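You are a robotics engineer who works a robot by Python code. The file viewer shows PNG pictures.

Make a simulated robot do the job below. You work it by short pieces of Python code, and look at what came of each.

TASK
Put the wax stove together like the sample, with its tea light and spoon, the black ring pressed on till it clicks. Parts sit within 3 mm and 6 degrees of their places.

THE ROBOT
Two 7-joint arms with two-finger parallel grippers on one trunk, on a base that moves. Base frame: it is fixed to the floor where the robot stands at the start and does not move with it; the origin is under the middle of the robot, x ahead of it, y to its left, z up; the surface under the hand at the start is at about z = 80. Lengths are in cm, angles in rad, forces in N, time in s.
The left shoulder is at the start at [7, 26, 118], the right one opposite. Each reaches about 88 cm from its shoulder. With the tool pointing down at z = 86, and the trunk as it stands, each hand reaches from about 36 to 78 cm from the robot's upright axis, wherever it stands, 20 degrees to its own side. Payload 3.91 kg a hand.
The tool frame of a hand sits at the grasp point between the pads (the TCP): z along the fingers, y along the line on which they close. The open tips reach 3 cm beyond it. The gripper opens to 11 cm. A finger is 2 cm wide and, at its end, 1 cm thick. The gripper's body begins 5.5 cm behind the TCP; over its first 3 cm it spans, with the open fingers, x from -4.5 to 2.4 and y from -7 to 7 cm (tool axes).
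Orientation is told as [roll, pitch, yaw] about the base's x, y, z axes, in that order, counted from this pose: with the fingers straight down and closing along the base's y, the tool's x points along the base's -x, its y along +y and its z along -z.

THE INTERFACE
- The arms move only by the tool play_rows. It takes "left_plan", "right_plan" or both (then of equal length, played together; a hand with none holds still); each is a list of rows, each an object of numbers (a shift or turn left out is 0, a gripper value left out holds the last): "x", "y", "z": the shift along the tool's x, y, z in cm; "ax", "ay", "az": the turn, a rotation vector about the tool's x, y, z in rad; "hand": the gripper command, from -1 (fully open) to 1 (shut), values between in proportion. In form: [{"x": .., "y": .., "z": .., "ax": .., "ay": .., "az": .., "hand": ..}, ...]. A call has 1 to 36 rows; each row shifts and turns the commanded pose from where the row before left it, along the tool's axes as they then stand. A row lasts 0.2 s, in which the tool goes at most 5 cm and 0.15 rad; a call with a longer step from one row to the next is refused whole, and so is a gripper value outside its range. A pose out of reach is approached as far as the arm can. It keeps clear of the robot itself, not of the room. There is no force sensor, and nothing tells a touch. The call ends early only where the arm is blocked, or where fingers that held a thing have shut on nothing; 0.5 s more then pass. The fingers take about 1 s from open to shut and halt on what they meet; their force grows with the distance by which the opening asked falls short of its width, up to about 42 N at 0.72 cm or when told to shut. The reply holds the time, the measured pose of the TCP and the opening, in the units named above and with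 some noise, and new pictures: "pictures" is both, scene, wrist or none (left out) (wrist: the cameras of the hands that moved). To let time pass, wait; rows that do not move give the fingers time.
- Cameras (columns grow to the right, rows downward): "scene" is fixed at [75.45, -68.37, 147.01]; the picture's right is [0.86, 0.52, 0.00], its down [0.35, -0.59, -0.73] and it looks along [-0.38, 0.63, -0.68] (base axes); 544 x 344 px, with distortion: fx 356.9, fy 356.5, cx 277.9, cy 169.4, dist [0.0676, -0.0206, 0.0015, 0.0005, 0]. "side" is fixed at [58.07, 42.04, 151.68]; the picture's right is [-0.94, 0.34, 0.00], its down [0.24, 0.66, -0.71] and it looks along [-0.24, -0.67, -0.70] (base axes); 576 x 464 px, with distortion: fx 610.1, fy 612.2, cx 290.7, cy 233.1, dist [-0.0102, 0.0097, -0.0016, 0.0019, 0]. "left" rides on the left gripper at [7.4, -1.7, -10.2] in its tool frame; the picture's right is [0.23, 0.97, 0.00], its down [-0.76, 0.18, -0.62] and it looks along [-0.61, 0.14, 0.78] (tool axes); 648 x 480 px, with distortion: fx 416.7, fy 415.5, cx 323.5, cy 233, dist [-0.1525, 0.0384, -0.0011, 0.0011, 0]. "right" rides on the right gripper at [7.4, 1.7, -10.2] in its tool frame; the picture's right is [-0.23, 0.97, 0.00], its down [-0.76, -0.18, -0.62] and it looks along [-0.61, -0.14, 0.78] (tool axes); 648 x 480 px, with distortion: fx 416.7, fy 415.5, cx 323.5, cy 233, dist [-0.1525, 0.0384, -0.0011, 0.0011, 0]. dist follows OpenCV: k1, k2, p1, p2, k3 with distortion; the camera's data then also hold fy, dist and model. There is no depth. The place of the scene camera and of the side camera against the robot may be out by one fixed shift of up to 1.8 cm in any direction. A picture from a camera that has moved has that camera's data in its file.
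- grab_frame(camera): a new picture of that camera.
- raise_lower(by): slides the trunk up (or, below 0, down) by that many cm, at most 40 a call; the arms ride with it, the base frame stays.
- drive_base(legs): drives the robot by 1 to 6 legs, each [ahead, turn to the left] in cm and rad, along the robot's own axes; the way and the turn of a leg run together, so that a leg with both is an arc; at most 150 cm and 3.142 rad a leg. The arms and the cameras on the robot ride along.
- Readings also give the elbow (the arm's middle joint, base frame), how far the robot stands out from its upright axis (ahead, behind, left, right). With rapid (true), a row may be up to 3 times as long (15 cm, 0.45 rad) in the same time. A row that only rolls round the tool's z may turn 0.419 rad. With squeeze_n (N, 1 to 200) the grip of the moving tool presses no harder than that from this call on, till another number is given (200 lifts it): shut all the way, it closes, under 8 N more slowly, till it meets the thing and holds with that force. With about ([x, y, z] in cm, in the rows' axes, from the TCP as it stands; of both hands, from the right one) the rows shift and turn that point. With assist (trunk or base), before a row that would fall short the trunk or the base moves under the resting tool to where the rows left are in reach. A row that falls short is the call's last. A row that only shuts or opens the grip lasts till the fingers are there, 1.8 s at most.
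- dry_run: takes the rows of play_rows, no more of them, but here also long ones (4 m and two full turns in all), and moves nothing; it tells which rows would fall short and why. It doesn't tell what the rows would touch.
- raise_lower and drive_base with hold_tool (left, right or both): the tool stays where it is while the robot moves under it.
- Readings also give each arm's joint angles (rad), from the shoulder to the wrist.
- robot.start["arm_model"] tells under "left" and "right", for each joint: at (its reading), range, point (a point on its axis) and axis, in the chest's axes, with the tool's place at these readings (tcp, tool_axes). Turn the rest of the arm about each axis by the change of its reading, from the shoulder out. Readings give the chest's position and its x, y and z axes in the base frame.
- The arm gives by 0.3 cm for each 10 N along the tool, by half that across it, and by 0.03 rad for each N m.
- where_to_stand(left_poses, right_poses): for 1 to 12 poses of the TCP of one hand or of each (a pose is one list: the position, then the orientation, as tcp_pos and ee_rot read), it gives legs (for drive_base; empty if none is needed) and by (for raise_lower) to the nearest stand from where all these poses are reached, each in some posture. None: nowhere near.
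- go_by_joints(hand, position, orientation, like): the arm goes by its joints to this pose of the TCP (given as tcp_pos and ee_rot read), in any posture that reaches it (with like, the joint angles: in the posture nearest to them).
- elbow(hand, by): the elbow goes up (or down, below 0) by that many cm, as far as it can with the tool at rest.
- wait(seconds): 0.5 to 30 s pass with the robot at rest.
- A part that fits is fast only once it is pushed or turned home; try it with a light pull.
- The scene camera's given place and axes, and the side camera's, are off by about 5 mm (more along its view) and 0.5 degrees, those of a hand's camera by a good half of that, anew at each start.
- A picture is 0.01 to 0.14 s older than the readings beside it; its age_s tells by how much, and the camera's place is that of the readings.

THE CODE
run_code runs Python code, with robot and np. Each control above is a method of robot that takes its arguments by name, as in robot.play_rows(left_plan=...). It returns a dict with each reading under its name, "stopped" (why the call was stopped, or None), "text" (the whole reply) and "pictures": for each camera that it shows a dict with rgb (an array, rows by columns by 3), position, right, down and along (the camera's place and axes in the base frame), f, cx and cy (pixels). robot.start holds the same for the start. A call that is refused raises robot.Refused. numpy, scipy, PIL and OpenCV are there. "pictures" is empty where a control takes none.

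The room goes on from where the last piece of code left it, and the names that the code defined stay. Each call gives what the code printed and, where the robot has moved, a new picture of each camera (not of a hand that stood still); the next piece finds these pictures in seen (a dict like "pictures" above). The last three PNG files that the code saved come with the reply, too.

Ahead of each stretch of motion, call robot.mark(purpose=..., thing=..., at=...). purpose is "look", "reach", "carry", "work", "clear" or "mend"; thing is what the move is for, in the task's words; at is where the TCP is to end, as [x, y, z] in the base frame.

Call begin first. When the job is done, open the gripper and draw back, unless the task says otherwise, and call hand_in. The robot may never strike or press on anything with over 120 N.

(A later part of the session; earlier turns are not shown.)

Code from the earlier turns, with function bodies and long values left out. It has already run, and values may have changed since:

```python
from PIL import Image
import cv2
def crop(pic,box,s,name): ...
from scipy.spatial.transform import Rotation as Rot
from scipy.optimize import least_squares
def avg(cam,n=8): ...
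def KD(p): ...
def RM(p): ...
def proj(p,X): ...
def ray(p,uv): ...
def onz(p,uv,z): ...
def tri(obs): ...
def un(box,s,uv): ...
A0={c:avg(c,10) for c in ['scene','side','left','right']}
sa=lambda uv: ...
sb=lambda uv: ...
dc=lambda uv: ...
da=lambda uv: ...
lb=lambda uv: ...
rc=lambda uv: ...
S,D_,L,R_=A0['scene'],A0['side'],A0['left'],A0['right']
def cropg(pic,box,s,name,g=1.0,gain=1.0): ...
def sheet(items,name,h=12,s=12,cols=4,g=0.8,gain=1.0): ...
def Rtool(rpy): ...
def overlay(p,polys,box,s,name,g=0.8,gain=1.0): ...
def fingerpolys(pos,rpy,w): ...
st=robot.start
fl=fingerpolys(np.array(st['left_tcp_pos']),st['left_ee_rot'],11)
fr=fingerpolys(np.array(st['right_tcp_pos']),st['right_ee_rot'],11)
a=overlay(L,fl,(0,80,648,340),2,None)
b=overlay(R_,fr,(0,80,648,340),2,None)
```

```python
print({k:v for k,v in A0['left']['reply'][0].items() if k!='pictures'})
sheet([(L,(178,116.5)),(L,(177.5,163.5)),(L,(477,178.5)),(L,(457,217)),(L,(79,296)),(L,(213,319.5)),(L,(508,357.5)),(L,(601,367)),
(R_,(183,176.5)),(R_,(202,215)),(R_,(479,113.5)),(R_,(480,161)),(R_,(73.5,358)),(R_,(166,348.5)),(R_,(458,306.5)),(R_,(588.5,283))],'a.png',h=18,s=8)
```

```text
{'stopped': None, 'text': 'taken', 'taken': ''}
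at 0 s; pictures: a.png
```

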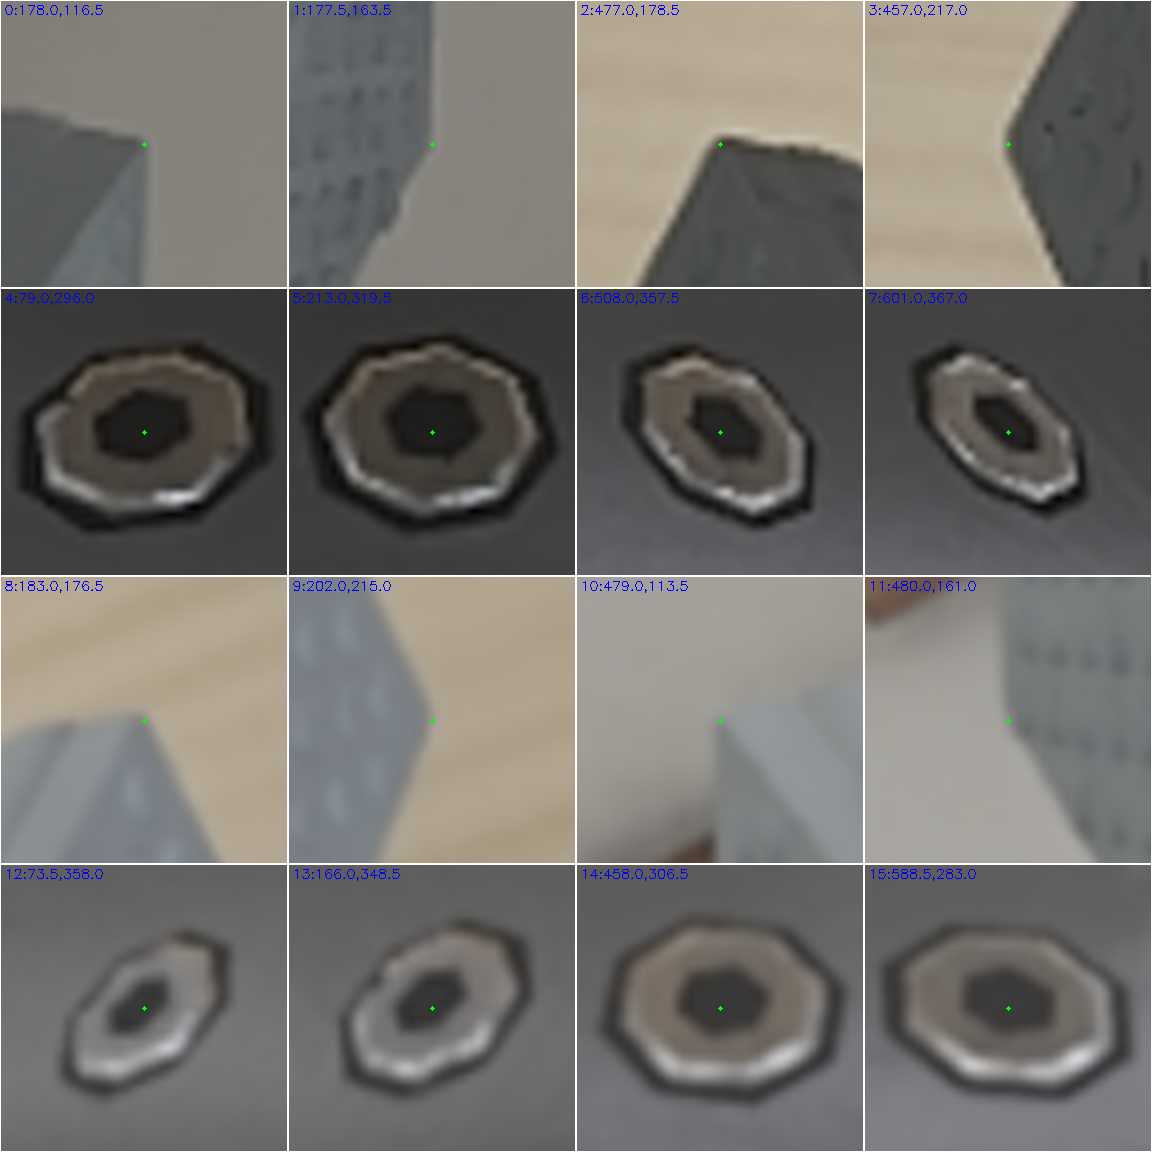

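```python
def mountR(sg):
    yaw=np.radians(13.15); el=np.arcsin(0.7827)
    al=np.array([-np.cos(el)*np.cos(yaw),-sg*np.cos(el)*np.sin(yaw),np.sin(el)])
    ri=np.array([-sg*np.sin(yaw),np.cos(yaw),0]); return np.array([ri,np.cross(al,ri),al])
MNT={'left':(np.array([7.36,-1.72,-10.23]),mountR(-1)),'right':(np.array([7.36,1.72,-10.23]),mountR(1))}
def toolpose(cam,p):
    t,Rm=MNT[cam]; Rt=RM(p).T@Rm; return p['position']-Rt@t,Rt
def rpy_of(Rt): return Rot.from_matrix(Rt@np.diag([-1.,1,-1])).as_euler('xyz')
for c in('left','right'):
    t,Rt=toolpose(c,A0[c]);print(c,t,rpy_of(Rt))
def rv(v): return cv2.Rodrigues(np.array(v,float))[0]
PAR={};PRI={}
def addp(n,v,sig=None):
    PAR[n]=np.atleast_1d(np.array(v,float)); 
    if sig is not None: PRI[n]=(PAR[n].copy(),np.ones(len(PAR[n]))*sig)
    else: PRI.pop(n,None)
VIEW={}
def addview(n,cam,p,sig=(0.04,0.001)):
    VIEW[n]=dict(cam=cam,p=p,R=RM(p))
    if cam in MNT:
        VIEW[n]['tool']=toolpose(cam,p); addp('d_'+n,np.zeros(6),np.array([sig[0]]*3+[sig[1]]*3))
def tool(q,n):
    t,Rt=VIEW[n]['tool'];d=q['d_'+n]; return t+d[:3],rv(d[3:])@Rt
def campose(q,n):
    v=VIEW[n];c=v['cam'];e=q['c_'+c]
    if c in MNT:
        t,Rt=tool(q,n);m,Rm=MNT[c]; return t+Rt@(m+e[:3]), rv(e[3:])@Rm@Rt.T
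    return v['p']['position']+q['shift']+e[:3]@v['R'], rv(e[3:])@v['R']
def fproj(p,pos,R,X):
    Xc=(np.atleast_2d(X)-pos)@R.T;x=Xc[:,0]/Xc[:,2];y=Xc[:,1]/Xc[:,2];k1,k2,p1,p2,k3=p['dist'];r2=x*x+y*y;f=1+k1*r2+k2*r2*r2
    return np.c_[p['f']*(x*f+2*p1*x*y+p2*(r2+2*x*x))+p['cx'],p['fy']*(y*f+p1*(r2+2*y*y)+2*p2*x*y)+p['cy']]
def intr(q,n):
    p=dict(VIEW[n]['p']);k=q['k_'+VIEW[n]['cam']];p['f']*=1+k[0];p['fy']*=1+k[0];p['cx']+=k[1];p['cy']+=k[2];return p
def vproj(q,n,X):
    pos,R=campose(q,n);return fproj(intr(q,n),pos,R,X)
def cpic(n,q=None):
    q=q or PAR;pos,R=campose(q,n);p=intr(q,n);p.update(position=pos,right=R[0],down=R[1],along=R[2]);return p
addp('shift',np.zeros(3),1.0)
for c in('scene','side'): addp('c_'+c,np.zeros(6),np.array([.35,.35,.6,.006,.006,.006]))
for c in('left','right'): addp('c_'+c,np.zeros(6),np.array([.2,.2,.2,.004,.004,.004]))
for c in A0: addview(c+'0',c,A0[c]); addp('k_'+c,np.zeros(3),np.array([.003,1,1]))
OBS={}
def pobs(key,n,f,uv,sig=0.5):
    uv=np.array(uv,float); OBS[key]=lambda q:((vproj(q,n,f(q))-uv)/sig).ravel()
def wpoint(name,obs,sig=0.5):
    if name not in PAR: addp(name,tri([(cpic(n),uv) for n,uv in obs])[0],30)
    for n,uv in obs: pobs((name,n),n,lambda q,name=name:q[name],uv,sig)
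def T(q,n,X):
    t,Rt=tool(q,n);return t+np.atleast_2d(X)@Rt.T
def solve(free=None,keys=None,verbose=False,fs=2.0):
    global COV,IDX
    free=list(free or PAR.keys());keys=list(keys or OBS.keys())
    IDX={};i=0
    for n in free: IDX[n]=slice(i,i+len(PAR[n]));i+=len(PAR[n])
    N=i
    class Tr(dict):
        def __getitem__(s,k): s.used.add(k);return dict.__getitem__(s,k)
    deps={}
    for k in keys:
        tr=Tr(PAR);tr.used=set();OBS[k](tr);deps[k]=[n for n in tr.used if n in IDX]
    keys=[k for k in keys if deps[k]]
    for it in range(8):
        H=np.eye(N)*1e-6;g=np.zeros(N)
        for k in keys:
            r=OBS[k](PAR)
            if len(r)==0: continue
            w=1/(1+(r/fs)**2) if it>1 or k[0]=='E' else np.ones(len(r))
            cols=[];J=[]
            for n in deps[k]:
                for j in range(len(PAR[n])):
                    q=dict(PAR);q[n]=PAR[n].copy();q[n][j]+=1e-5;J.append((OBS[k](q)-r)/1e-5);cols.append(IDX[n].start+j)
            J=np.array(J).T;H[np.ix_(cols,cols)]+=J.T@(J*w[:,None]);g[cols]+=J.T@(w*r)
        for n in free:
            if n in PRI:
                m,s=PRI[n];ii=np.arange(IDX[n].start,IDX[n].stop);H[ii,ii]+=1/s**2;g[ii]+=(PAR[n]-m)/s**2
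        dx=-np.linalg.solve(H,g)
        for n in free: PAR[n]=PAR[n]+dx[IDX[n]]
        if it>2 and np.abs(dx).max()<2e-3:break
    COV=np.linalg.inv(H)
def show(*ns):
    for n in ns: print(n,PAR[n],'+-',np.sqrt(np.diag(COV)[IDX[n]]) if n in IDX else '')
addp('fin',[0.97,5.5,3.0,0.0],np.array([.06,.05,.1,0.03]));addp('scr',[2.4,4.0,2.1,-6.3],1.0)
def tips(q,hw=None):
    a,w,z,x0=q['fin'];w=w if hw is None else hw; return np.array([[x0+a,-w,z],[x0-a,-w,z],[x0+a,w,z],[x0-a,w,z]])
def screws(q):
    x,a,b,z=q['scr'];return np.array([[x,-a,z],[x,-b,z],[x,b,z],[x,a,z]])
pobs(('tips','l0'),'left0',lambda q:T(q,'left0',tips(q)),[(178.5,116.0),(177.7,163.3),(476.5,177.4),(456.4,216.5)],0.6)
pobs(('tips','r0'),'right0',lambda q:T(q,'right0',tips(q)),[(183.2,175.4),(202.3,214.7),(478.7,112.7),(479.6,161.6)],0.6)
pobs(('scr','l0'),'left0',lambda q:T(q,'left0',screws(q)),[(78.8,295.1),(213,318.4),(508.6,356.7),(600.7,366)],0.4)
pobs(('scr','r0'),'right0',lambda q:T(q,'right0',screws(q)),[(72.8,357.7),(165.8,347.4),(458.3,305.5),(588.5,282.2)],0.4)
s0,d0,l0,r0='scene0','side0','left0','right0'
wpoint('pc1',[(s0,sa((122,415))),(d0,dc((866,160))),(l0,lb((140,137)))])
wpoint('pc2',[(s0,sa((366,485))),(d0,dc((585,275))),(l0,lb((155,545)))])
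wpoint('pc3',[(s0,sa((497,202))),(l0,lb((1028,613)))])
wpoint('pc4',[(s0,sa((277,145))),(d0,dc((1133,643))),(l0,lb((1115,222)))])
wpoint('pseat',[(s0,sa((352,237))),(d0,dc((903,550))),(l0,lb((817,428)))])
wpoint('ptea',[(s0,sb((305,462))),(d0,da((704,224))),(r0,rc((402,38)))])
wpoint('pring',[(s0,sb((530,745))),(d0,da((314,232))),(r0,rc((260,540)))])
wpoint('pspoon',[(s0,sb((836,294))),(d0,da((383,729))),(r0,rc((1098,440)))])
wpoint('pspend',[(s0,sb((844,645))),(d0,da((110,474))),(r0,rc((604,725)))],1)
wpoint('psleeve',[(s0,sb((339,173))),(d0,da((873,257)))])
wpoint('psam',[(s0,sa((751,202))),(d0,dc((349,619)))])
wpoint('psamend',[(s0,sa((676,452))),(d0,dc((178,200)))],1)
wpoint('pwood',[(s0,sb((177,563))),(d0,da((735,133)))],1)
wpoint('m1',[(s0,(293.5,129.6)),(d0,(381,416.2)),(l0,(419.7,73.5))])
wpoint('m2',[(s0,(197.7,286)),(d0,(207.5,171.6))])
wpoint('m3',[(d0,(26,231.6)),(r0,(373.8,218.8))])
addp('zmat',80.5,5);addp('zpl',81,5)
OBS['flat']=lambda q:np.array([(q[n][2]-q['zmat'][0])/.02 for n in('m1','m2','m3')]+[(q[n][2]-q['zpl'][0])/.02 for n in('pc1','pc2','pc3','pc4')])
solve();show(*PAR.keys())
for k in OBS: print(k,np.round(OBS[k](PAR),1))
```

```text
left [ 31.734   0.01  106.688] [ 0.002 -0.001  0.002]
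right [ 47.693 -41.654 115.514] [0.    0.001 0.   ]
shift [-0.935 -0.802 -0.134] +- [0.381 0.35  0.433]
c_scene [-0.153  0.093 -0.079  0.    -0.001 -0.003] +- [0.308 0.312 0.433 0.004 0.004 0.004]
c_side [ 0.042  0.004 -0.151  0.001 -0.001  0.   ] +- [0.303 0.314 0.426 0.004 0.003 0.003]
c_left [-0.004 -0.208  0.042  0.002 -0.    -0.005] +- [0.069 0.037 0.104 0.003 0.002 0.001]
c_right [ 0.054 -0.184 -0.189 -0.     0.002  0.001] +- [0.069 0.031 0.105 0.003 0.002 0.001]
k_scene [-0.    -0.118 -0.06 ] +- [0.003 0.924 0.937]
k_side [-0.    -0.022 -0.03 ] +- [0.003 0.971 0.977]
d_left0 [-0.004 -0.005 -0.008 -0.     0.    -0.   ] +- [0.039 0.039 0.04  0.001 0.001 0.001]
k_left [-0.001  0.287 -0.288] +- [0.003 0.894 0.916]
d_right0 [ 0.006  0.007  0.008  0.    -0.    -0.   ] +- [0.039 0.039 0.04  0.001 0.001 0.001]
k_right [-0.001  0.013  0.042] +- [0.003 0.862 0.907]
fin [ 0.95   5.477  3.035 -0.002] +- [0.011 0.038 0.087 0.029]
scr [ 2.344  4.462  2.447 -6.244] +- [0.066 0.056 0.031 0.097]
pc1 [45.329 -6.857 81.874] +- [0.143 0.078 0.23 ]
pc2 [53.588 -5.875 81.878] +- [0.168 0.086 0.23 ]
pc3 [51.665  9.854 81.876] +- [0.176 0.129 0.23 ]
pc4 [43.417  8.821 81.872] +- [0.139 0.112 0.23 ]
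pseat [48.07   4.946 82.474] +- [0.153 0.101 0.235]
ptea [ 48.755 -32.648  82.622] +- [0.139 0.076 0.252]
pring [ 58.835 -36.793  81.751] +- [0.167 0.085 0.253]
pspoon [ 59.887 -18.168  82.403] +- [0.169 0.09  0.231]
pspend [ 65.136 -29.404  81.772] +- [0.203 0.12  0.278]
psleeve [ 45.458 -25.354  86.923] +- [0.154 0.117 0.241]
psam [60.922  5.679 88.657] +- [0.193 0.131 0.247]
psamend [62.879 -6.654 88.76 ] +- [0.211 0.19  0.293]
pwood [ 46.932 -37.03   81.636] +- [0.202 0.196 0.319]
m1 [33.25   8.805 80.899] +- [0.117 0.11  0.249]
m2 [ 41.955 -46.283  80.898] +- [0.166 0.145 0.25 ]
m3 [ 74.226 -41.163  80.897] +- [0.223 0.117 0.249]
zmat [80.898] +- [0.249]
zpl [81.875] +- [0.23]
('tips', 'l0') [ 0.2 -0.1 -0.8  0.7  0.3 -0.3 -0.   0.5]
('tips', 'r0') [-0.3 -0.3  0.4 -0.2 -0.2  0.8 -0.2 -1.8]
('scr', 'l0') [ 0.2 -0.2  0.  -0.5 -0.3  0.9  0.3 -0.2]
('scr', 'r0') [-0.2  0.1  0.2  0.2  0.2  0.1 -0.2 -0.1]
('pc1', 'scene0') [ 0.4 -0. ]
('pc1', 'side0') [0.6 0.1]
('pc1', 'left0') [-0.3  0.2]
('pc2', 'scene0') [-0.   0.6]
('pc2', 'side0') [-0.5 -0.2]
('pc2', 'left0') [ 0.4 -0.5]
('pc3', 'scene0') [0.4 0. ]
('pc3', 'left0') [-0.  -0.2]
('pc4', 'scene0') [-0.1 -0. ]
('pc4', 'side0') [ 0.2 -0.4]
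('pc4', 'left0') [0.1 0.4]
('pseat', 'scene0') [-0.3 -1.3]
('pseat', 'side0') [-0.4  0.3]
('pseat', 'left0') [-0.2 -0.2]
('ptea', 'scene0') [0.3 0.4]
('ptea', 'side0') [-0.7 -0.3]
('ptea', 'right0') [ 0.1 -0.5]
('pring', 'scene0') [-0.2 -0.2]
('pring', 'side0') [0.3 0.3]
('pring', 'right0') [-0.1  0.4]
('pspoon', 'scene0') [-0.4  0. ]
('pspoon', 'side0') [0.1 0.1]
('pspoon', 'right0') [0.1 0.2]
('pspend', 'scene0') [-0.1  0.1]
('pspend', 'side0') [0.6 0.2]
('pspend', 'right0') [0.  0.6]
('psleeve', 'scene0') [-0.1 -0.1]
('psleeve', 'side0') [-0.1  0.1]
('psam', 'scene0') [-0. -0.]
('psam', 'side0') [-0.  0.]
('psamend', 'scene0') [-0. -0.]
('psamend', 'side0') [-0.  0.]
('pwood', 'scene0') [-0.1 -0. ]
('pwood', 'side0') [-0.1  0. ]
('m1', 'scene0') [0.5 0.3]
('m1', 'side0') [0.2 0.1]
('m1', 'left0') [-0.1 -0.1]
('m2', 'scene0') [-0.   0.1]
('m2', 'side0') [0.  0.1]
('m3', 'side0') [-0.1 -0.4]
('m3', 'right0') [ 0.2 -0. ]
flat [ 0.   0.  -0.1 -0.1  0.2  0.  -0.1]
at 0 s; pictures: none, as the robot has not moved
```

```python
from scipy.ndimage import map_coordinates, gaussian_filter1d
def circ(x,y,z,r,a0=0,a1=360,n=48):
    a=np.radians(np.linspace(a0,a1,n));return np.c_[x+r*np.cos(a),y+r*np.sin(a),np.full(n,z)]
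def seg(a,b,n=12,m=0.1):
    t=np.linspace(m,1-m,n)[:,None];return np.array(a)*(1-t)+np.array(b)*t
EDG={}
def edge(key,n,f,rng=2.0,sig=0.5,thr=2.0,pol=0,mask=None,chan=None):
    p=VIEW[n]['p'];im=p['rgbf'] if 'rgbf' in p else p['rgb'].astype(float)
    uv=vproj(PAR,n,f(PAR));t=np.gradient(uv,axis=0);t/=np.linalg.norm(t,axis=1,keepdims=True);nn=np.c_[t[:,1],-t[:,0]]
    ss=np.arange(-rng-2,rng+2.01,0.1);prof=0
    for o in(-1,0,1):
        pts=uv[:,None]+nn[:,None]*ss[None,:,None]+o*0.7*t[:,None]
        prof=prof+np.stack([map_coordinates(im[...,c],[pts[...,1],pts[...,0]],order=1,mode='nearest') for c in range(3)],-1)/3
    gd=gaussian_filter1d(prof,5,axis=1,order=1)*10
    if chan is not None: g=gd@np.array(chan,float); g=np.abs(g) if pol==0 else pol*g
    else: g=np.linalg.norm(gd,axis=2)/1.73 if pol==0 else pol*gd.mean(2)
    ok=np.abs(ss)<=rng+.01;gg=np.where(ok,g,-1e9);i=gg.argmax(1);s=ss[i]
    good=(gg.max(1)>thr)&(np.abs(s)<rng-.05)&(uv[:,0]>3)&(uv[:,1]>3)&(uv[:,0]<im.shape[1]-4)&(uv[:,1]<im.shape[0]-4)
    m=uv+nn*s[:,None]
    if mask is not None: good&=mask(m)
    k=('E',key,n)
    OBS[k]=lambda q:((vproj(q,n,f(q))-m)*nn).sum(1)[good]/sig
    EDG[k]=dict(f=f,m=m[good],args=(key,n,f,rng,sig,thr,pol,mask,chan))
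def refit(views=None,rng=None,free=None,it=1):
    for _ in range(it):
        for k,e in list(EDG.items()):
            if views is None or k[2] in views:
                a=list(e['args'])
                if rng: a[3]=min(rng,a[3])
                edge(*a)
        solve(free)
def drop(key,n): OBS.pop(('E',key,n),None);EDG.pop(('E',key,n),None)
def eshow(n,box,s,name,g=0.8,gain=1.0,extra=[],dots=True):
    es=[e for k,e in EDG.items() if k[2]==n]
    a=overlay(cpic(n),[e['f'](PAR) for e in es]+extra,box,s,None,g,gain)
    if dots:
      for e in es:
        for u in (e['m']-np.array(box[:2])+.5)*s-.5: cv2.circle(a,tuple(np.round(u).astype(int)),1,(255,0,255),-1)
    if name: Image.fromarray(a).save(name)
    return a
def hcat(ims,name):
    h=max(i.shape[0] for i in ims);Image.fromarray(np.hstack([np.pad(i,((0,h-i.shape[0]),(0,0),(0,0))) for i in ims])).save(name)
addp('tea',PAR['ptea'][:2],5);addp('teaD',[1.9,1.7],1)  # r,h
addp('slv',list(PAR['psleeve'][:2])+[np.radians(-100)],5);addp('slvD',[2.8,2.45,6.0],1);addp('notch',[1.1,2.5],1)
addp('seat',list(PAR['pseat'][:2])+[np.radians(7)],5);addp('seatD',[2.35,2.0,0.5],1)
addp('ring',PAR['pring'],5);addp('ringD',[2.9,1.5],1)
addp('spn',PAR['pspoon'],5);addp('spnD',[2.1,1.4],1)
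for n in(s0,d0,r0):
    edge('teatop',n,lambda q:circ(*q['tea'],q['zmat'][0]+q['teaD'][1],q['teaD'][0]))
    edge('ringo',n,lambda q:circ(*q['ring'],q['ringD'][0]))
    edge('spo',n,lambda q:circ(*q['spn'],q['spnD'][0],-45,275))
    edge('spi',n,lambda q:circ(*q['spn'],q['spnD'][1]))
for n in(s0,d0,l0):
    edge('slvo',n,lambda q:circ(*q['slv'][:2],q['zmat'][0]+q['slvD'][2],q['slvD'][0]),1.5)
    edge('slvi',n,lambda q:circ(*q['slv'][:2],q['zmat'][0]+q['slvD'][2],q['slvD'][1]),1.5)
    edge('seato',n,lambda q:circ(*q['seat'][:2],q['zpl'][0]+q['seatD'][2],q['seatD'][0]),1.5,thr=1)
    edge('seati',n,lambda q:circ(*q['seat'][:2],q['zpl'][0]+q['seatD'][2],q['seatD'][1]),1.5,thr=1)
def notchpoly(q,r):
    x,y,a=q['slv'];w,h=q['notch'];z=q['zmat'][0];b=np.degrees(np.arcsin(w/r));a=np.degrees(a)
    top=circ(x,y,z+h,r,a-b,a+b,8);return np.vstack([top[0]-[0,0,h],top,top[-1]-[0,0,h]])
ex=lambda:[notchpoly(PAR,PAR['slvD'][0]),notchpoly(PAR,PAR['slvD'][1]),circ(*PAR['slv'][:2],PAR['zmat'][0],PAR['slvD'][0]),circ(*PAR['tea'],PAR['zmat'][0],PAR['teaD'][0])]
hcat([eshow(s0,(245,190,290,265),12,None,extra=ex()),eshow(d0,(170,200,245,275),12,None,extra=ex())],'a.png')
hcat([cropg(S,(245,190,290,265),12,None,.8),cropg(D_,(170,200,245,275),12,None,.8)],'b.png')
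hcat([eshow(l0,(0,95,75,190),8,None,extra=ex()),eshow(l0,(305,170,370,240),12,None,gain=2)],'c.png')
```

```text
at 0 s; pictures: a.png, b.png, c.png
```

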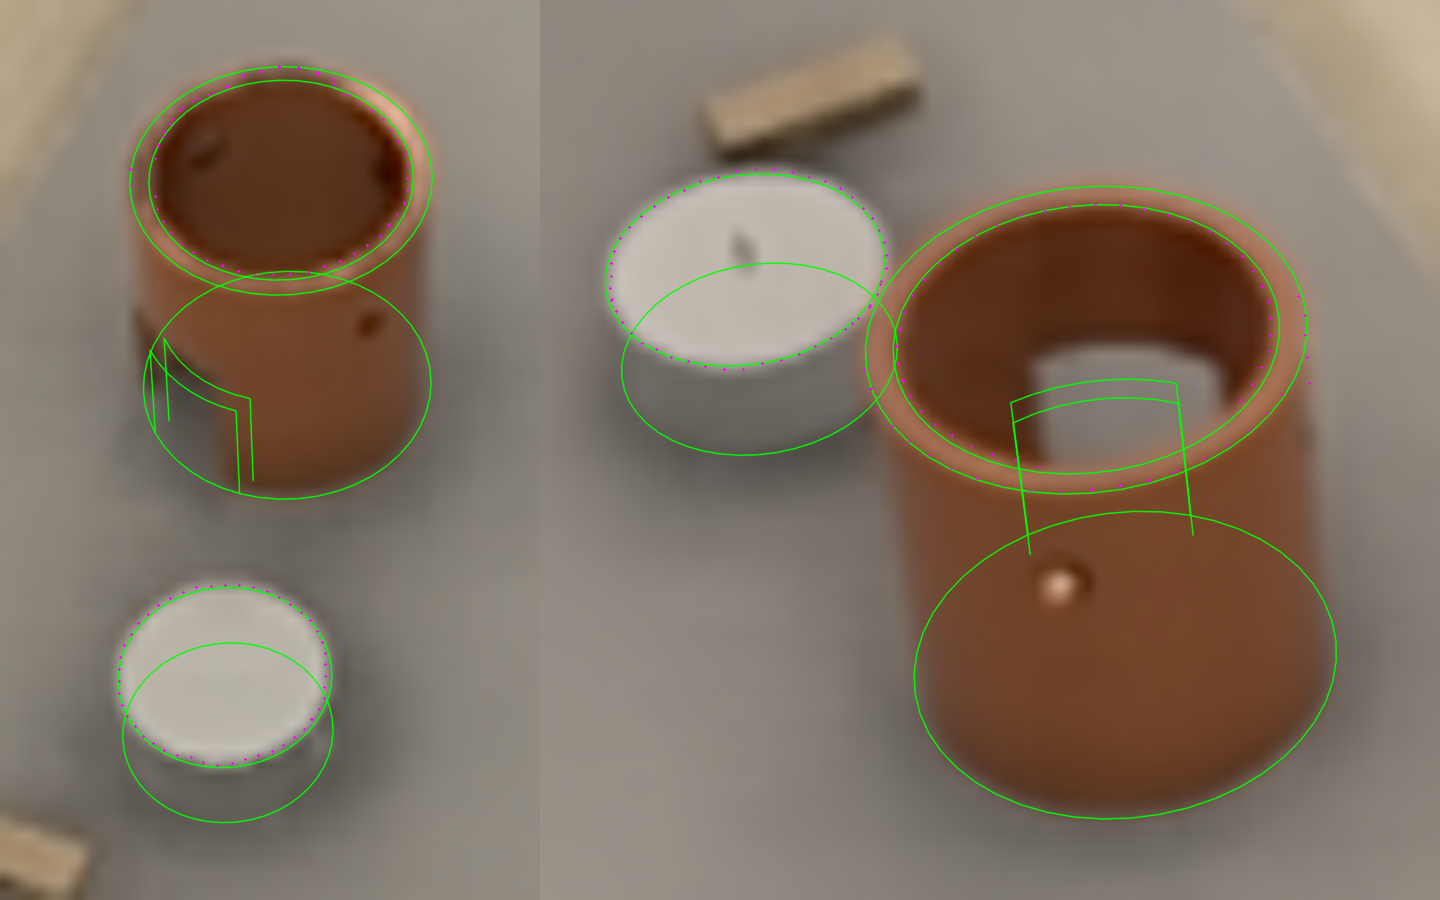

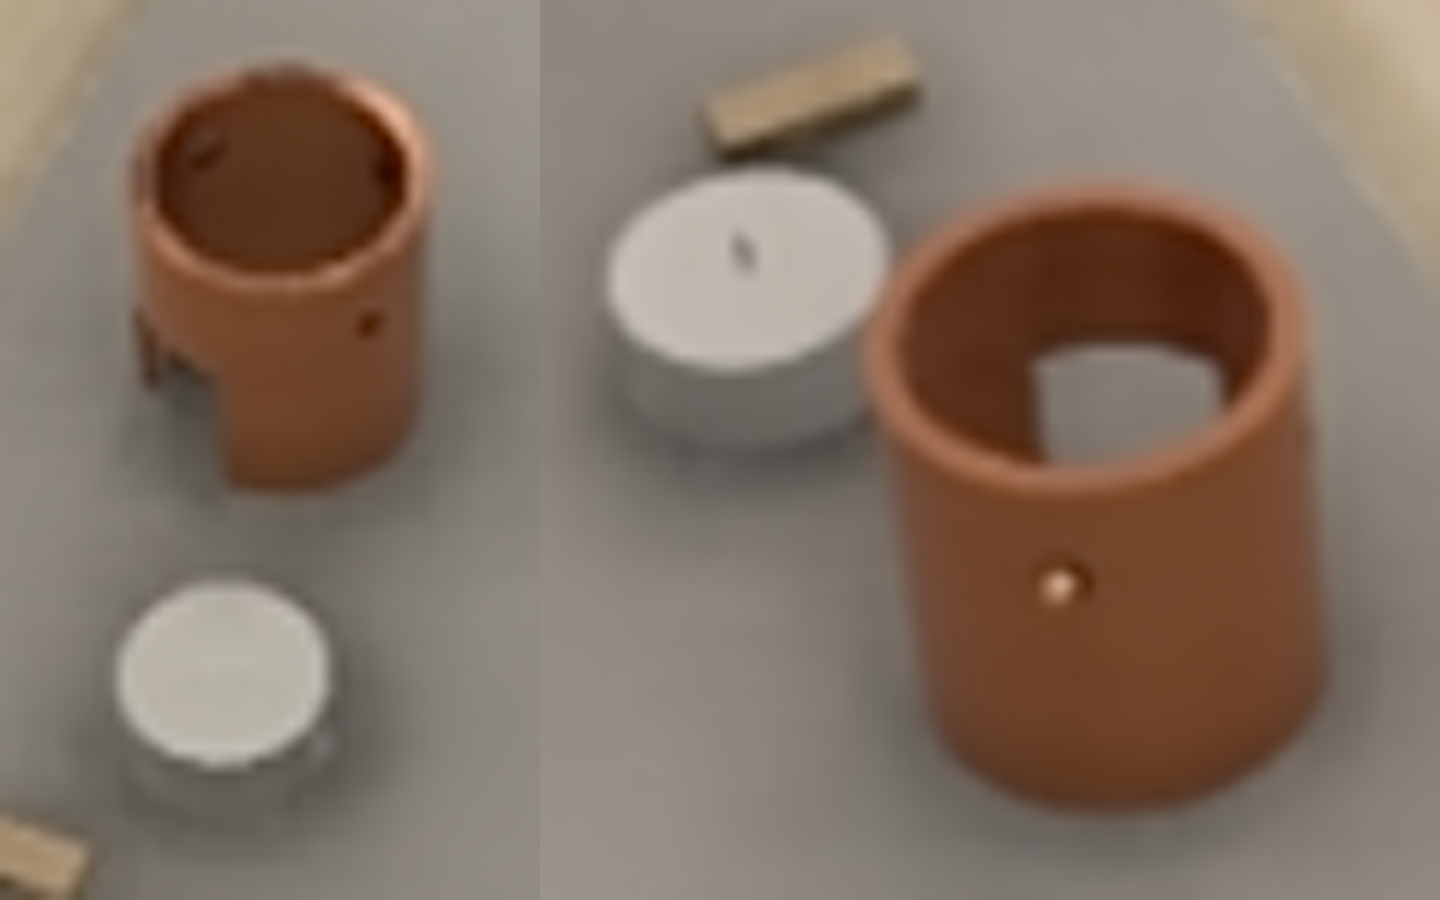

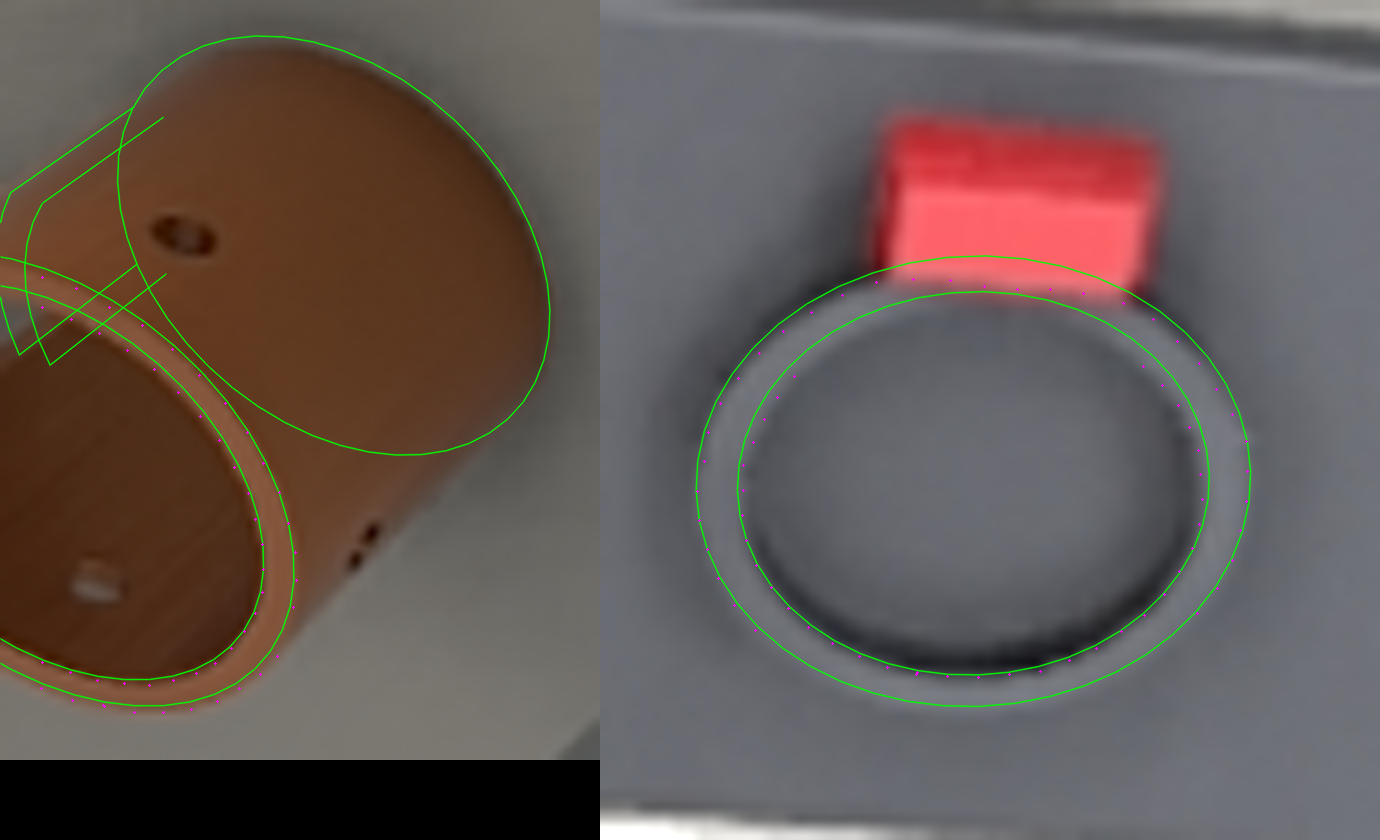

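```python
addp('holeZ',4.4,1)
def hole(q,k,r=None):
    x,y,a=q['slv'];r=q['slvD'][0] if r is None else r;a=a+k*np.pi/2;return np.array([x+r*np.cos(a),y+r*np.sin(a),q['zmat'][0]+q['holeZ'][0]])
PAR['slv'][2]=np.radians(-110);PAR['notch'][1]=3
pobs(('hole',s0),s0,lambda q:hole(q,1),un((245,190),12,(370,325)),.5)
pobs(('hole',d0),d0,lambda q:hole(q,2),un((170,200),12,(1063-540,580)),.5)
pobs(('hole',l0),l0,lambda q:np.array([hole(q,3),hole(q,2)]),[un((0,95),8,(184,236)),un((0,95),8,(364,547))],.5)
edge('slvb',s0,lambda q:circ(*q['slv'][:2],q['zmat'][0],q['slvD'][0],-80,20,14),2,chan=[1,-.5,-.5])
edge('slvb',d0,lambda q:circ(*q['slv'][:2],q['zmat'][0],q['slvD'][0],0,160,24),2,chan=[1,-.5,-.5])
edge('slvb',l0,lambda q:circ(*q['slv'][:2],q['zmat'][0],q['slvD'][0],60,200,24),2,chan=[1,-.5,-.5])
def PL(q,X):
    x,y,a=q['seat'];return np.atleast_2d(X)@rv([0,0,a]).T+[x,y,q['zpl'][0]]
addp('plD',[4.15,-11.35,4.45],1)
OBS['plate']=lambda q:((PL(q,[[-q['plD'][0],q['plD'][1],0],[q['plD'][0],q['plD'][1],0],[q['plD'][0],q['plD'][2],0],[-q['plD'][0],q['plD'][2],0]])-[q['pc1'],q['pc2'],q['pc3'],q['pc4']])[:,:2]/.01).ravel()
addp('keyD',[2.35,3.4,1.05,1.0],1)
def keytop(q):
    a,b,w,h=q['keyD'];return PL(q,[[-a,-w,h],[-b,-w,h],[-b,w,h],[-a,w,h]])
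lk=lambda u,v:un((305,170),12,(u-600,v));dk=lambda u,v:un((180,320),7,(u,v))
pobs(('key',l0),l0,keytop,[lk(888,277),lk(900,185),lk(1151,204),lk(1132,299)],.6)
pobs(('key',d0),d0,keytop,[dk(655,592),dk(711,569),dk(764,665),dk(706,689)],.6)
pobs(('keyb',l0),l0,lambda q:keytop(q)[1:3]-[0,0,q['keyD'][3]],[lk(889,116),lk(1160,140)],1.5)
refit(it=3)
show('shift','c_left','c_right','zmat','zpl','tea','teaD','slv','slvD','holeZ','seat','seatD','plD','keyD','ring','ringD','spn','spnD','pspend','psam','psamend')
print(np.degrees(PAR['slv'][2]),np.degrees(PAR['seat'][2]))
hcat([eshow(s0,(245,190,290,265),12,None,extra=ex()),eshow(d0,(170,200,245,275),12,None,extra=ex())],'a.png')
hcat([eshow(s0,(272,265,320,312),12,None,gain=1.5),eshow(d0,(98,203,148,250),12,None,gain=1.5)],'b.png')
hcat([cropg(S,(272,265,320,312),12,None,.8,1.8),cropg(D_,(98,203,148,250),12,None,.8,1.8)],'c.png')
```

```text
shift [-0.912 -1.047 -0.23 ] +- [0.319 0.312 0.353]
c_left [ 0.025 -0.239  0.041  0.003 -0.001 -0.005] +- [0.064 0.032 0.102 0.002 0.002 0.001]
c_right [ 0.096 -0.148 -0.198  0.002  0.005 -0.   ] +- [0.064 0.028 0.104 0.003 0.002 0.001]
zmat [80.815] +- [0.18]
zpl [81.729] +- [0.184]
tea [ 48.916 -32.667] +- [0.111 0.054]
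teaD [1.907 1.63 ] +- [0.01  0.035]
slv [ 45.631 -25.359  -1.97 ] +- [0.106 0.052 0.011]
slvD [2.775 2.396 5.999] +- [0.011 0.01  0.031]
holeZ [4.382] +- [0.048]
seat [48.214  4.997  0.121] +- [0.115 0.08  0.003]
seatD [2.325 1.963 0.622] +- [0.01  0.009 0.04 ]
plD [  4.178 -11.423   4.465] +- [0.027 0.046 0.037]
keyD [2.322 3.309 1.032 0.906] +- [0.04  0.043 0.024 0.063]
ring [ 59.09  -36.878  81.537] +- [0.13  0.065 0.178]
ringD [3.059 1.5  ] +- [0.011 1.   ]
spn [ 60.142 -18.195  82.226] +- [0.132 0.056 0.175]
spnD [2.095 1.449] +- [0.009 0.008]
pspend [ 65.391 -29.456  81.614] +- [0.173 0.113 0.237]
psam [61.115  5.769 88.609] +- [0.152 0.113 0.206]
psamend [63.093 -6.627 88.675] +- [0.178 0.181 0.263]
-112.84471093321359 6.956124704341015
at 0 s; pictures: a.png, b.png, c.png
```

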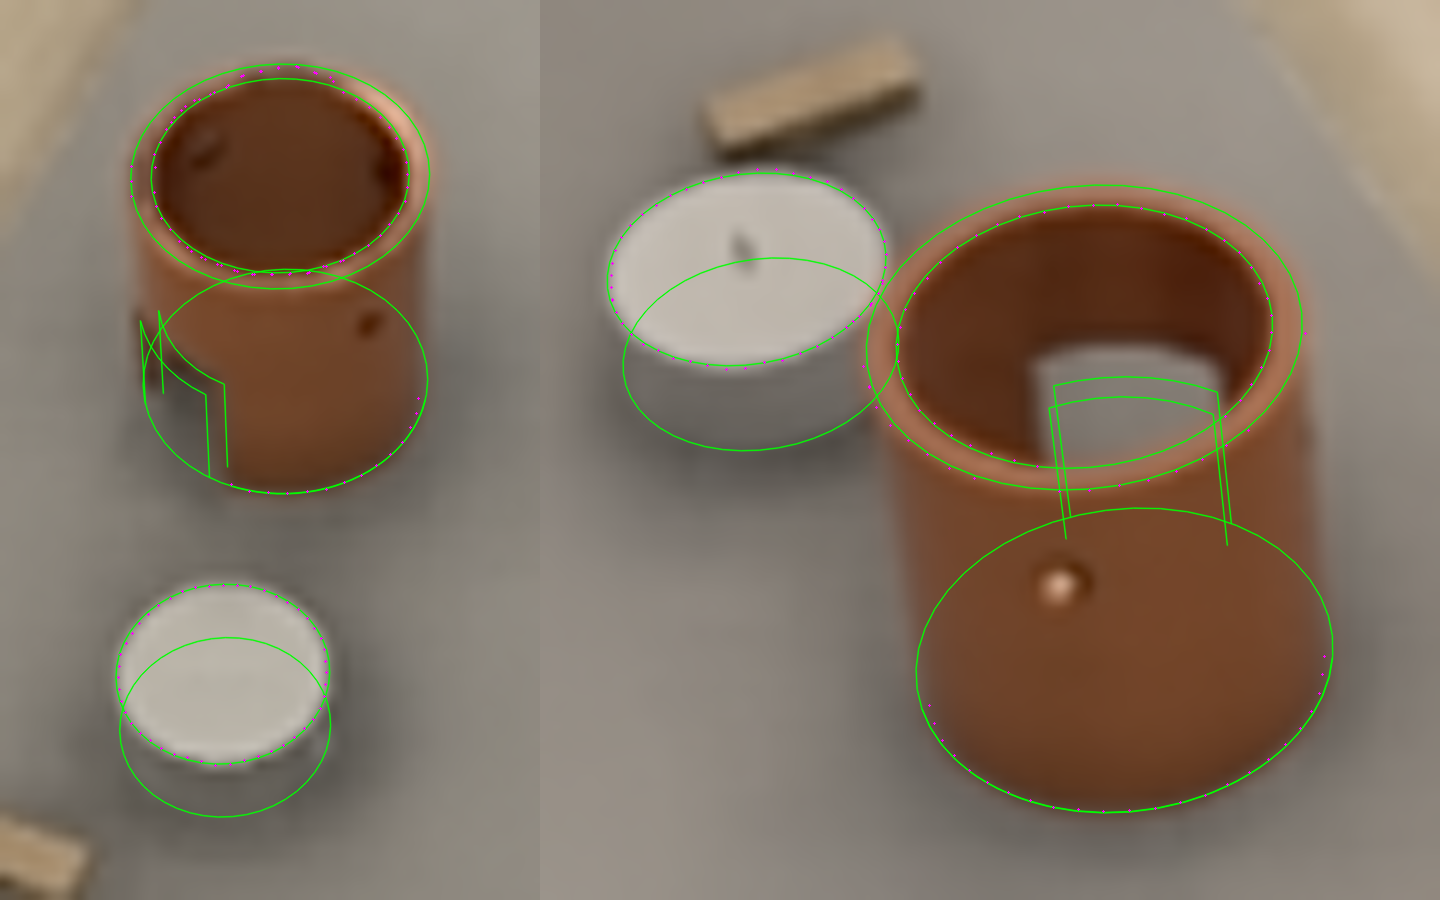

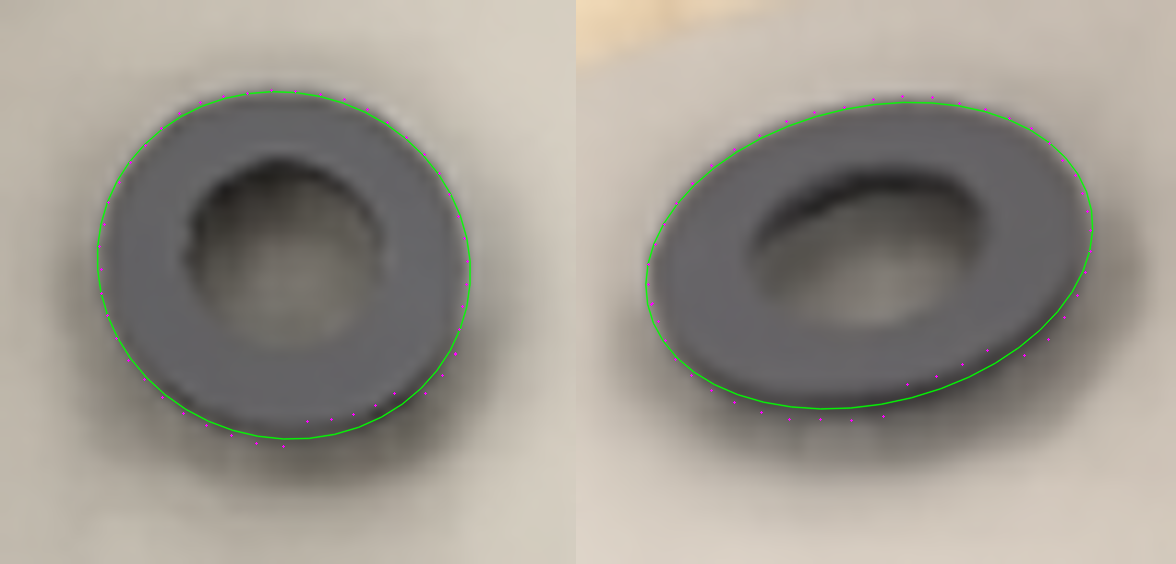

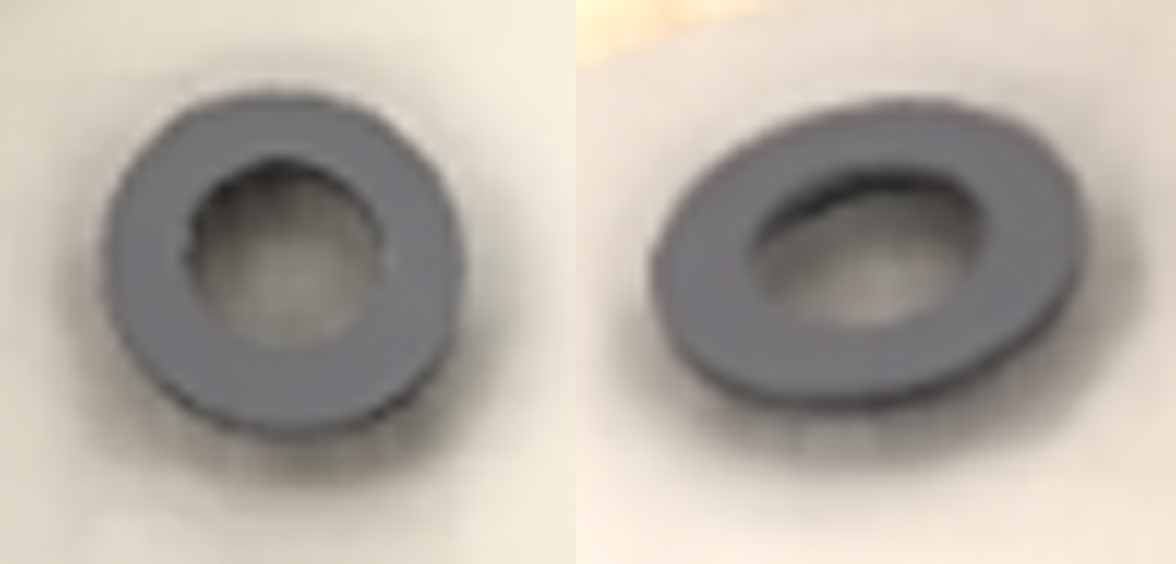

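```python
def az(n,xy):
    c=cpic(n)['position'];return np.degrees(np.arctan2(c[1]-xy[1],c[0]-xy[0]))
addp('ringT',0.4,0.2)
def ringedges(n,P_='ring',tag='',rng=2.5):
    a=az(n,PAR[P_])
    edge('ringo'+tag,n,lambda q:circ(*q[P_],q['ringD'][0],a+90,a+270,30),rng)
    edge('ringi'+tag,n,lambda q:circ(*q[P_],q['ringD'][1],a+110,a+250,16),rng,pol=-1)
    edge('ringb'+tag,n,lambda q:circ(*q[P_][:2],q[P_][2]-q['ringT'][0],q['ringD'][0],a-80,a+80,24),rng,pol=-1)
for n in(s0,d0,r0): ringedges(n)
PAR['notch'][:]=[1.2,3.4]
refit(it=3);show('ring','ringD','ringT','tea','teaD','zmat','seat','slv','c_right')
hcat([eshow(s0,(272,265,320,312),9,None,gain=1.5),eshow(d0,(98,203,148,250),9,None,gain=1.5),eshow(r0,(360,75,425,140),7,None,gain=1.5)],'b.png')
from scipy.interpolate import BSpline
CMD={'right':[np.array([47.68,-41.68,115.48]),Rtool([0,0,0]),11.0]}
def hv(w): return float(np.clip(1-2*w/11,-1,1))
def rows_from(poses,start):
    p,R,w=start;rows=[]
    for p2,R2,w2 in poses:
        d=R.T@(p2-p);r=Rot.from_matrix(R.T@R2).as_rotvec()
        row=dict(x=float(d[0]),y=float(d[1]),z=float(d[2]),ax=float(r[0]),ay=float(r[1]),az=float(r[2]))
        if w2 is not None: row['hand']=hv(w2)
        rows.append(row);p,R=p2,R2
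    return rows
def path(via,rpy=None,w=None,v=3.5,n=None,start=None,tr=(0,1),tw=(0,1),wv=0.12):
    p0,R0,w0=start or CMD['right'];C=np.array([p0]+list(via),float);k=min(2,len(C)-1)
    kn=np.r_[[0]*k,np.linspace(0,1,len(C)-k+1),[1]*k];X=BSpline(kn,C,k)(np.linspace(0,1,400))
    s=np.r_[0,np.cumsum(np.linalg.norm(np.diff(X,axis=0),axis=1)+1e-9)]
    R1=R0 if rpy is None else (Rtool(rpy) if np.ndim(rpy)==1 else rpy);dr=Rot.from_matrix(R1@R0.T).as_rotvec()
    n=n or int(max(2,np.ceil(1.5*s[-1]/v),np.ceil(1.5*np.linalg.norm(dr)/wv/(tr[1]-tr[0]))))
    sm=lambda t:(lambda t:t*t*(3-2*t))(np.clip(t,0,1));out=[]
    for i in range(1,n+1):
        t=i/n;p=np.array([np.interp(sm(t)*s[-1],s,X[:,j]) for j in range(3)])
        ww=None if w is None or t<=tw[0] else w0+(w-w0)*np.clip((t-tw[0])/(tw[1]-tw[0]),0,1)
        out.append((p,rv(dr*sm((t-tr[0])/(tr[1]-tr[0])))@R0,ww))
    return out
LOG=[]
def play(poses,**kw):
    r=robot.play_rows(right_plan=rows_from(poses,CMD['right']),**kw)
    ws=[w for _,_,w in poses if w is not None]
    CMD['right']=[poses[-1][0].copy(),poses[-1][1].copy(),ws[-1] if ws else CMD['right'][2]]
    LOG.append((CMD['right'],r))
    print('stopped',r['stopped'],'| t',r['clock'],'cmd',CMD['right'][0],rpy_of(CMD['right'][1]),'| read',r['right_tcp_pos'],r['right_ee_rot'],'w',r['right_grip_width'],'\n  q',r['right_joint angles'],'left',r['left_tcp_pos'],'chest',r['chest position'])
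    return r
def dry(pl):
    r=robot.dry_run(right_plan=rows_from([(np.array(p,float),Rtool([0,0,np.radians(y)]),None) for p,y in pl],CMD['right']));print(r['text'])
dry([((48.9,-32.7,90),-20),((48.9,-32.7,84.5),-20),((50,-32,95),-20),((48.2,5,95),7),((48.2,5,85.5),7),((48.2,5,95),7),((45.6,-25.4,95),67),((45.6,-25.4,87),67),((45.6,-25.4,97),67),((48.2,5,97),7),((48.2,5,88),7)])
dry([((59,-36.9,90),0),((59,-36.9,84),0),((59,-36.9,95),0),((48.2,5,95),7),((48.2,5,90),7),((48.2,5,96),7),((63,-24.5,95),25),((63,-24.5,84),25),((63,-24.5,95),25),((49,-1,95),7),((49,-1,90),7)])
```

```text
ring [ 59.117 -36.882  81.701] +- [0.13  0.065 0.18 ]
ringD [3.    1.676] +- [0.014 0.018]
ringT [0.417] +- [0.049]
tea [ 48.934 -32.682] +- [0.111 0.054]
teaD [1.905 1.636] +- [0.01  0.035]
zmat [80.842] +- [0.18]
seat [48.237  5.001  0.121] +- [0.115 0.08  0.003]
slv [ 45.648 -25.363  -1.97 ] +- [0.107 0.052 0.011]
c_right [ 0.105 -0.148 -0.198  0.002  0.005 -0.   ] +- [0.064 0.028 0.104 0.003 0.002 0.001]
right hand would fall short: row 1, 2, 3, 4, 5, 6, 7, 8, 10, 11 (row 1: joint 1, 7 at its end (1 is at the shoulder); short by 2.2 cm and 0.035 rad; another posture of the arm reaches the last pose; with assist the robot looks for a place from which the rows are in reach)
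right hand would fall short: row 1, 2, 3, 4, 5, 6, 7, 8, 9, 10, 11 (row 1: joint 1, 2 at its end (1 is at the shoulder); short by 1.6 cm and 0.0 rad; another posture of the arm reaches the last pose; with assist the robot looks for a place from which the rows are in reach)
at 0 s; pictures: scene, side, b.png
```

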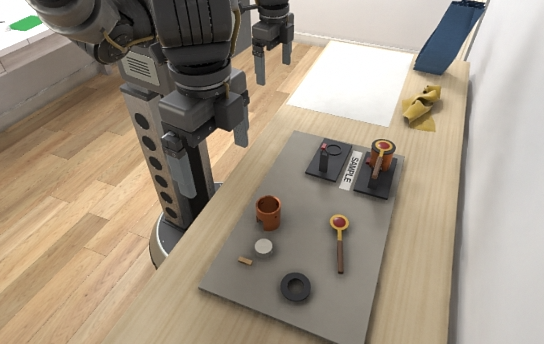

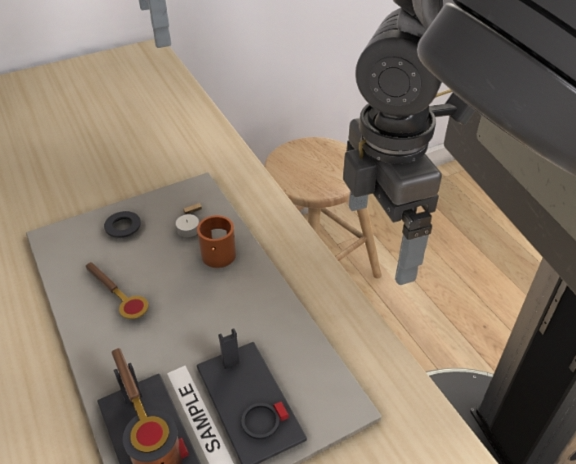

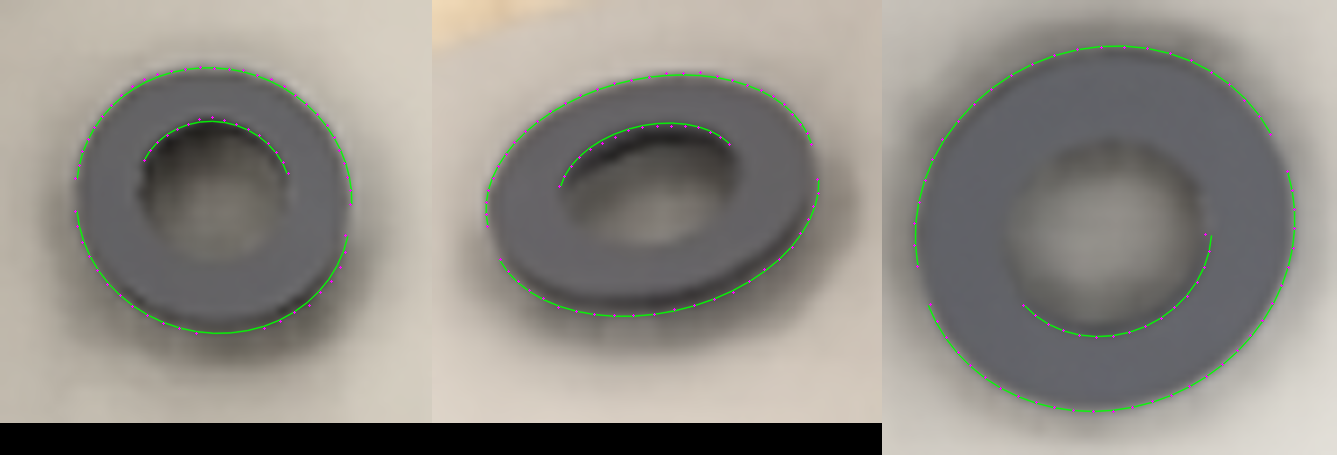

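```python
AM=robot.start['arm_model']
def fk(side,q,chest=(0,0,118.05)):
    m=AM[side];R=np.eye(3);t=np.zeros(3);pts=[]
    for i in range(7):
        a=np.array(m['axis'][i]);p=np.array(m['point'][i]);pts.append(R@p+t+chest)
        Ri=rv(a/np.linalg.norm(a)*(q[i]-m['at'][i]));t=t+R@(p-Ri@p);R=R@Ri
    return R@np.array(m['tcp'])+t+chest,R@np.array(m['tool_axes']).T,np.array(pts)
def ik(side,pos,yaw,q0,chest=(0,0,118.05),wm=0.03):
    lo,hi=np.array(AM[side]['range']).T;Rt=Rtool([0,0,np.radians(yaw)])
    def f(q):
        p,R,_=fk(side,q,chest);u=(2*q-lo-hi)/(hi-lo)
        return np.r_[(p-pos),30*cv2.Rodrigues(R@Rt.T)[0].ravel(),wm*u**3*3]
    s=least_squares(f,np.clip(q0,lo+.01,hi-.01),bounds=(lo,hi),max_nfev=150)
    return s.x,np.linalg.norm(s.fun[:6]),np.minimum(s.x-lo,hi-s.x).min()
rng_=np.random.default_rng(0)
lo,hi=np.array(AM['right']['range']).T
for pos,y in [((48.9,-32.7,84.5),-20),((48.2,5,85.5),7),((45.6,-25.4,87),67),((63,-24.5,84),25)]:
    sols=[]
    for i in range(14):
        q,e,m=ik('right',np.array(pos),y,rng_.uniform(lo,hi))
        if e<.05 and not any(np.abs(q-s).max()<.3 for s in sols):
            sols.append(q);print(pos,y,q,round(m,2),fk('right',q)[2][3])
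print(robot.where_to_stand(right_poses=[[48.9,-32.7,84.5,0,0,-.35],[48.2,5,85.5,0,0,.12],[45.6,-25.4,87,0,0,1.17],[63,-24.5,84,0,0,.44]]))
```

```text
(48.9, -32.7, 84.5) -20 [ 1.846 -0.341  2.323  1.887  0.873  0.06  -2.688] 0.06 [ 42.604 -15.477 125.941]
(48.9, -32.7, 84.5) -20 [ 1.675  0.77  -2.011  1.856 -1.198 -0.028  2.984] 0.02 [ 36.088 -50.308 119.794]
(48.2, 5, 85.5) 7 [ 1.879 -0.286 -2.315  1.518 -0.748  0.334 -3.002] 0.0 [ 41.599 -13.121 126.869]
(48.2, 5, 85.5) 7 [ 1.583 -0.148 -1.822  1.4   -1.324  0.055  3.002] 0.0 [ 43.972 -17.435 117.743]
(45.6, -25.4, 87) 67 [ 1.726  0.64  -1.991  2.046 -1.223 -0.036  1.775] 0.24 [ 38.843 -46.306 121.764]
(63, -24.5, 84) 25 [ 1.596  0.346 -1.971  1.123 -1.224  0.188  1.94 ] 0.24 [ 43.573 -36.116 117.78 ]
{'stopped': None, 'text': 'legs: []\nby: 0.0', 'legs': [], 'by': 0.0, 'pictures': {}}
at 0 s; pictures: scene, side
```

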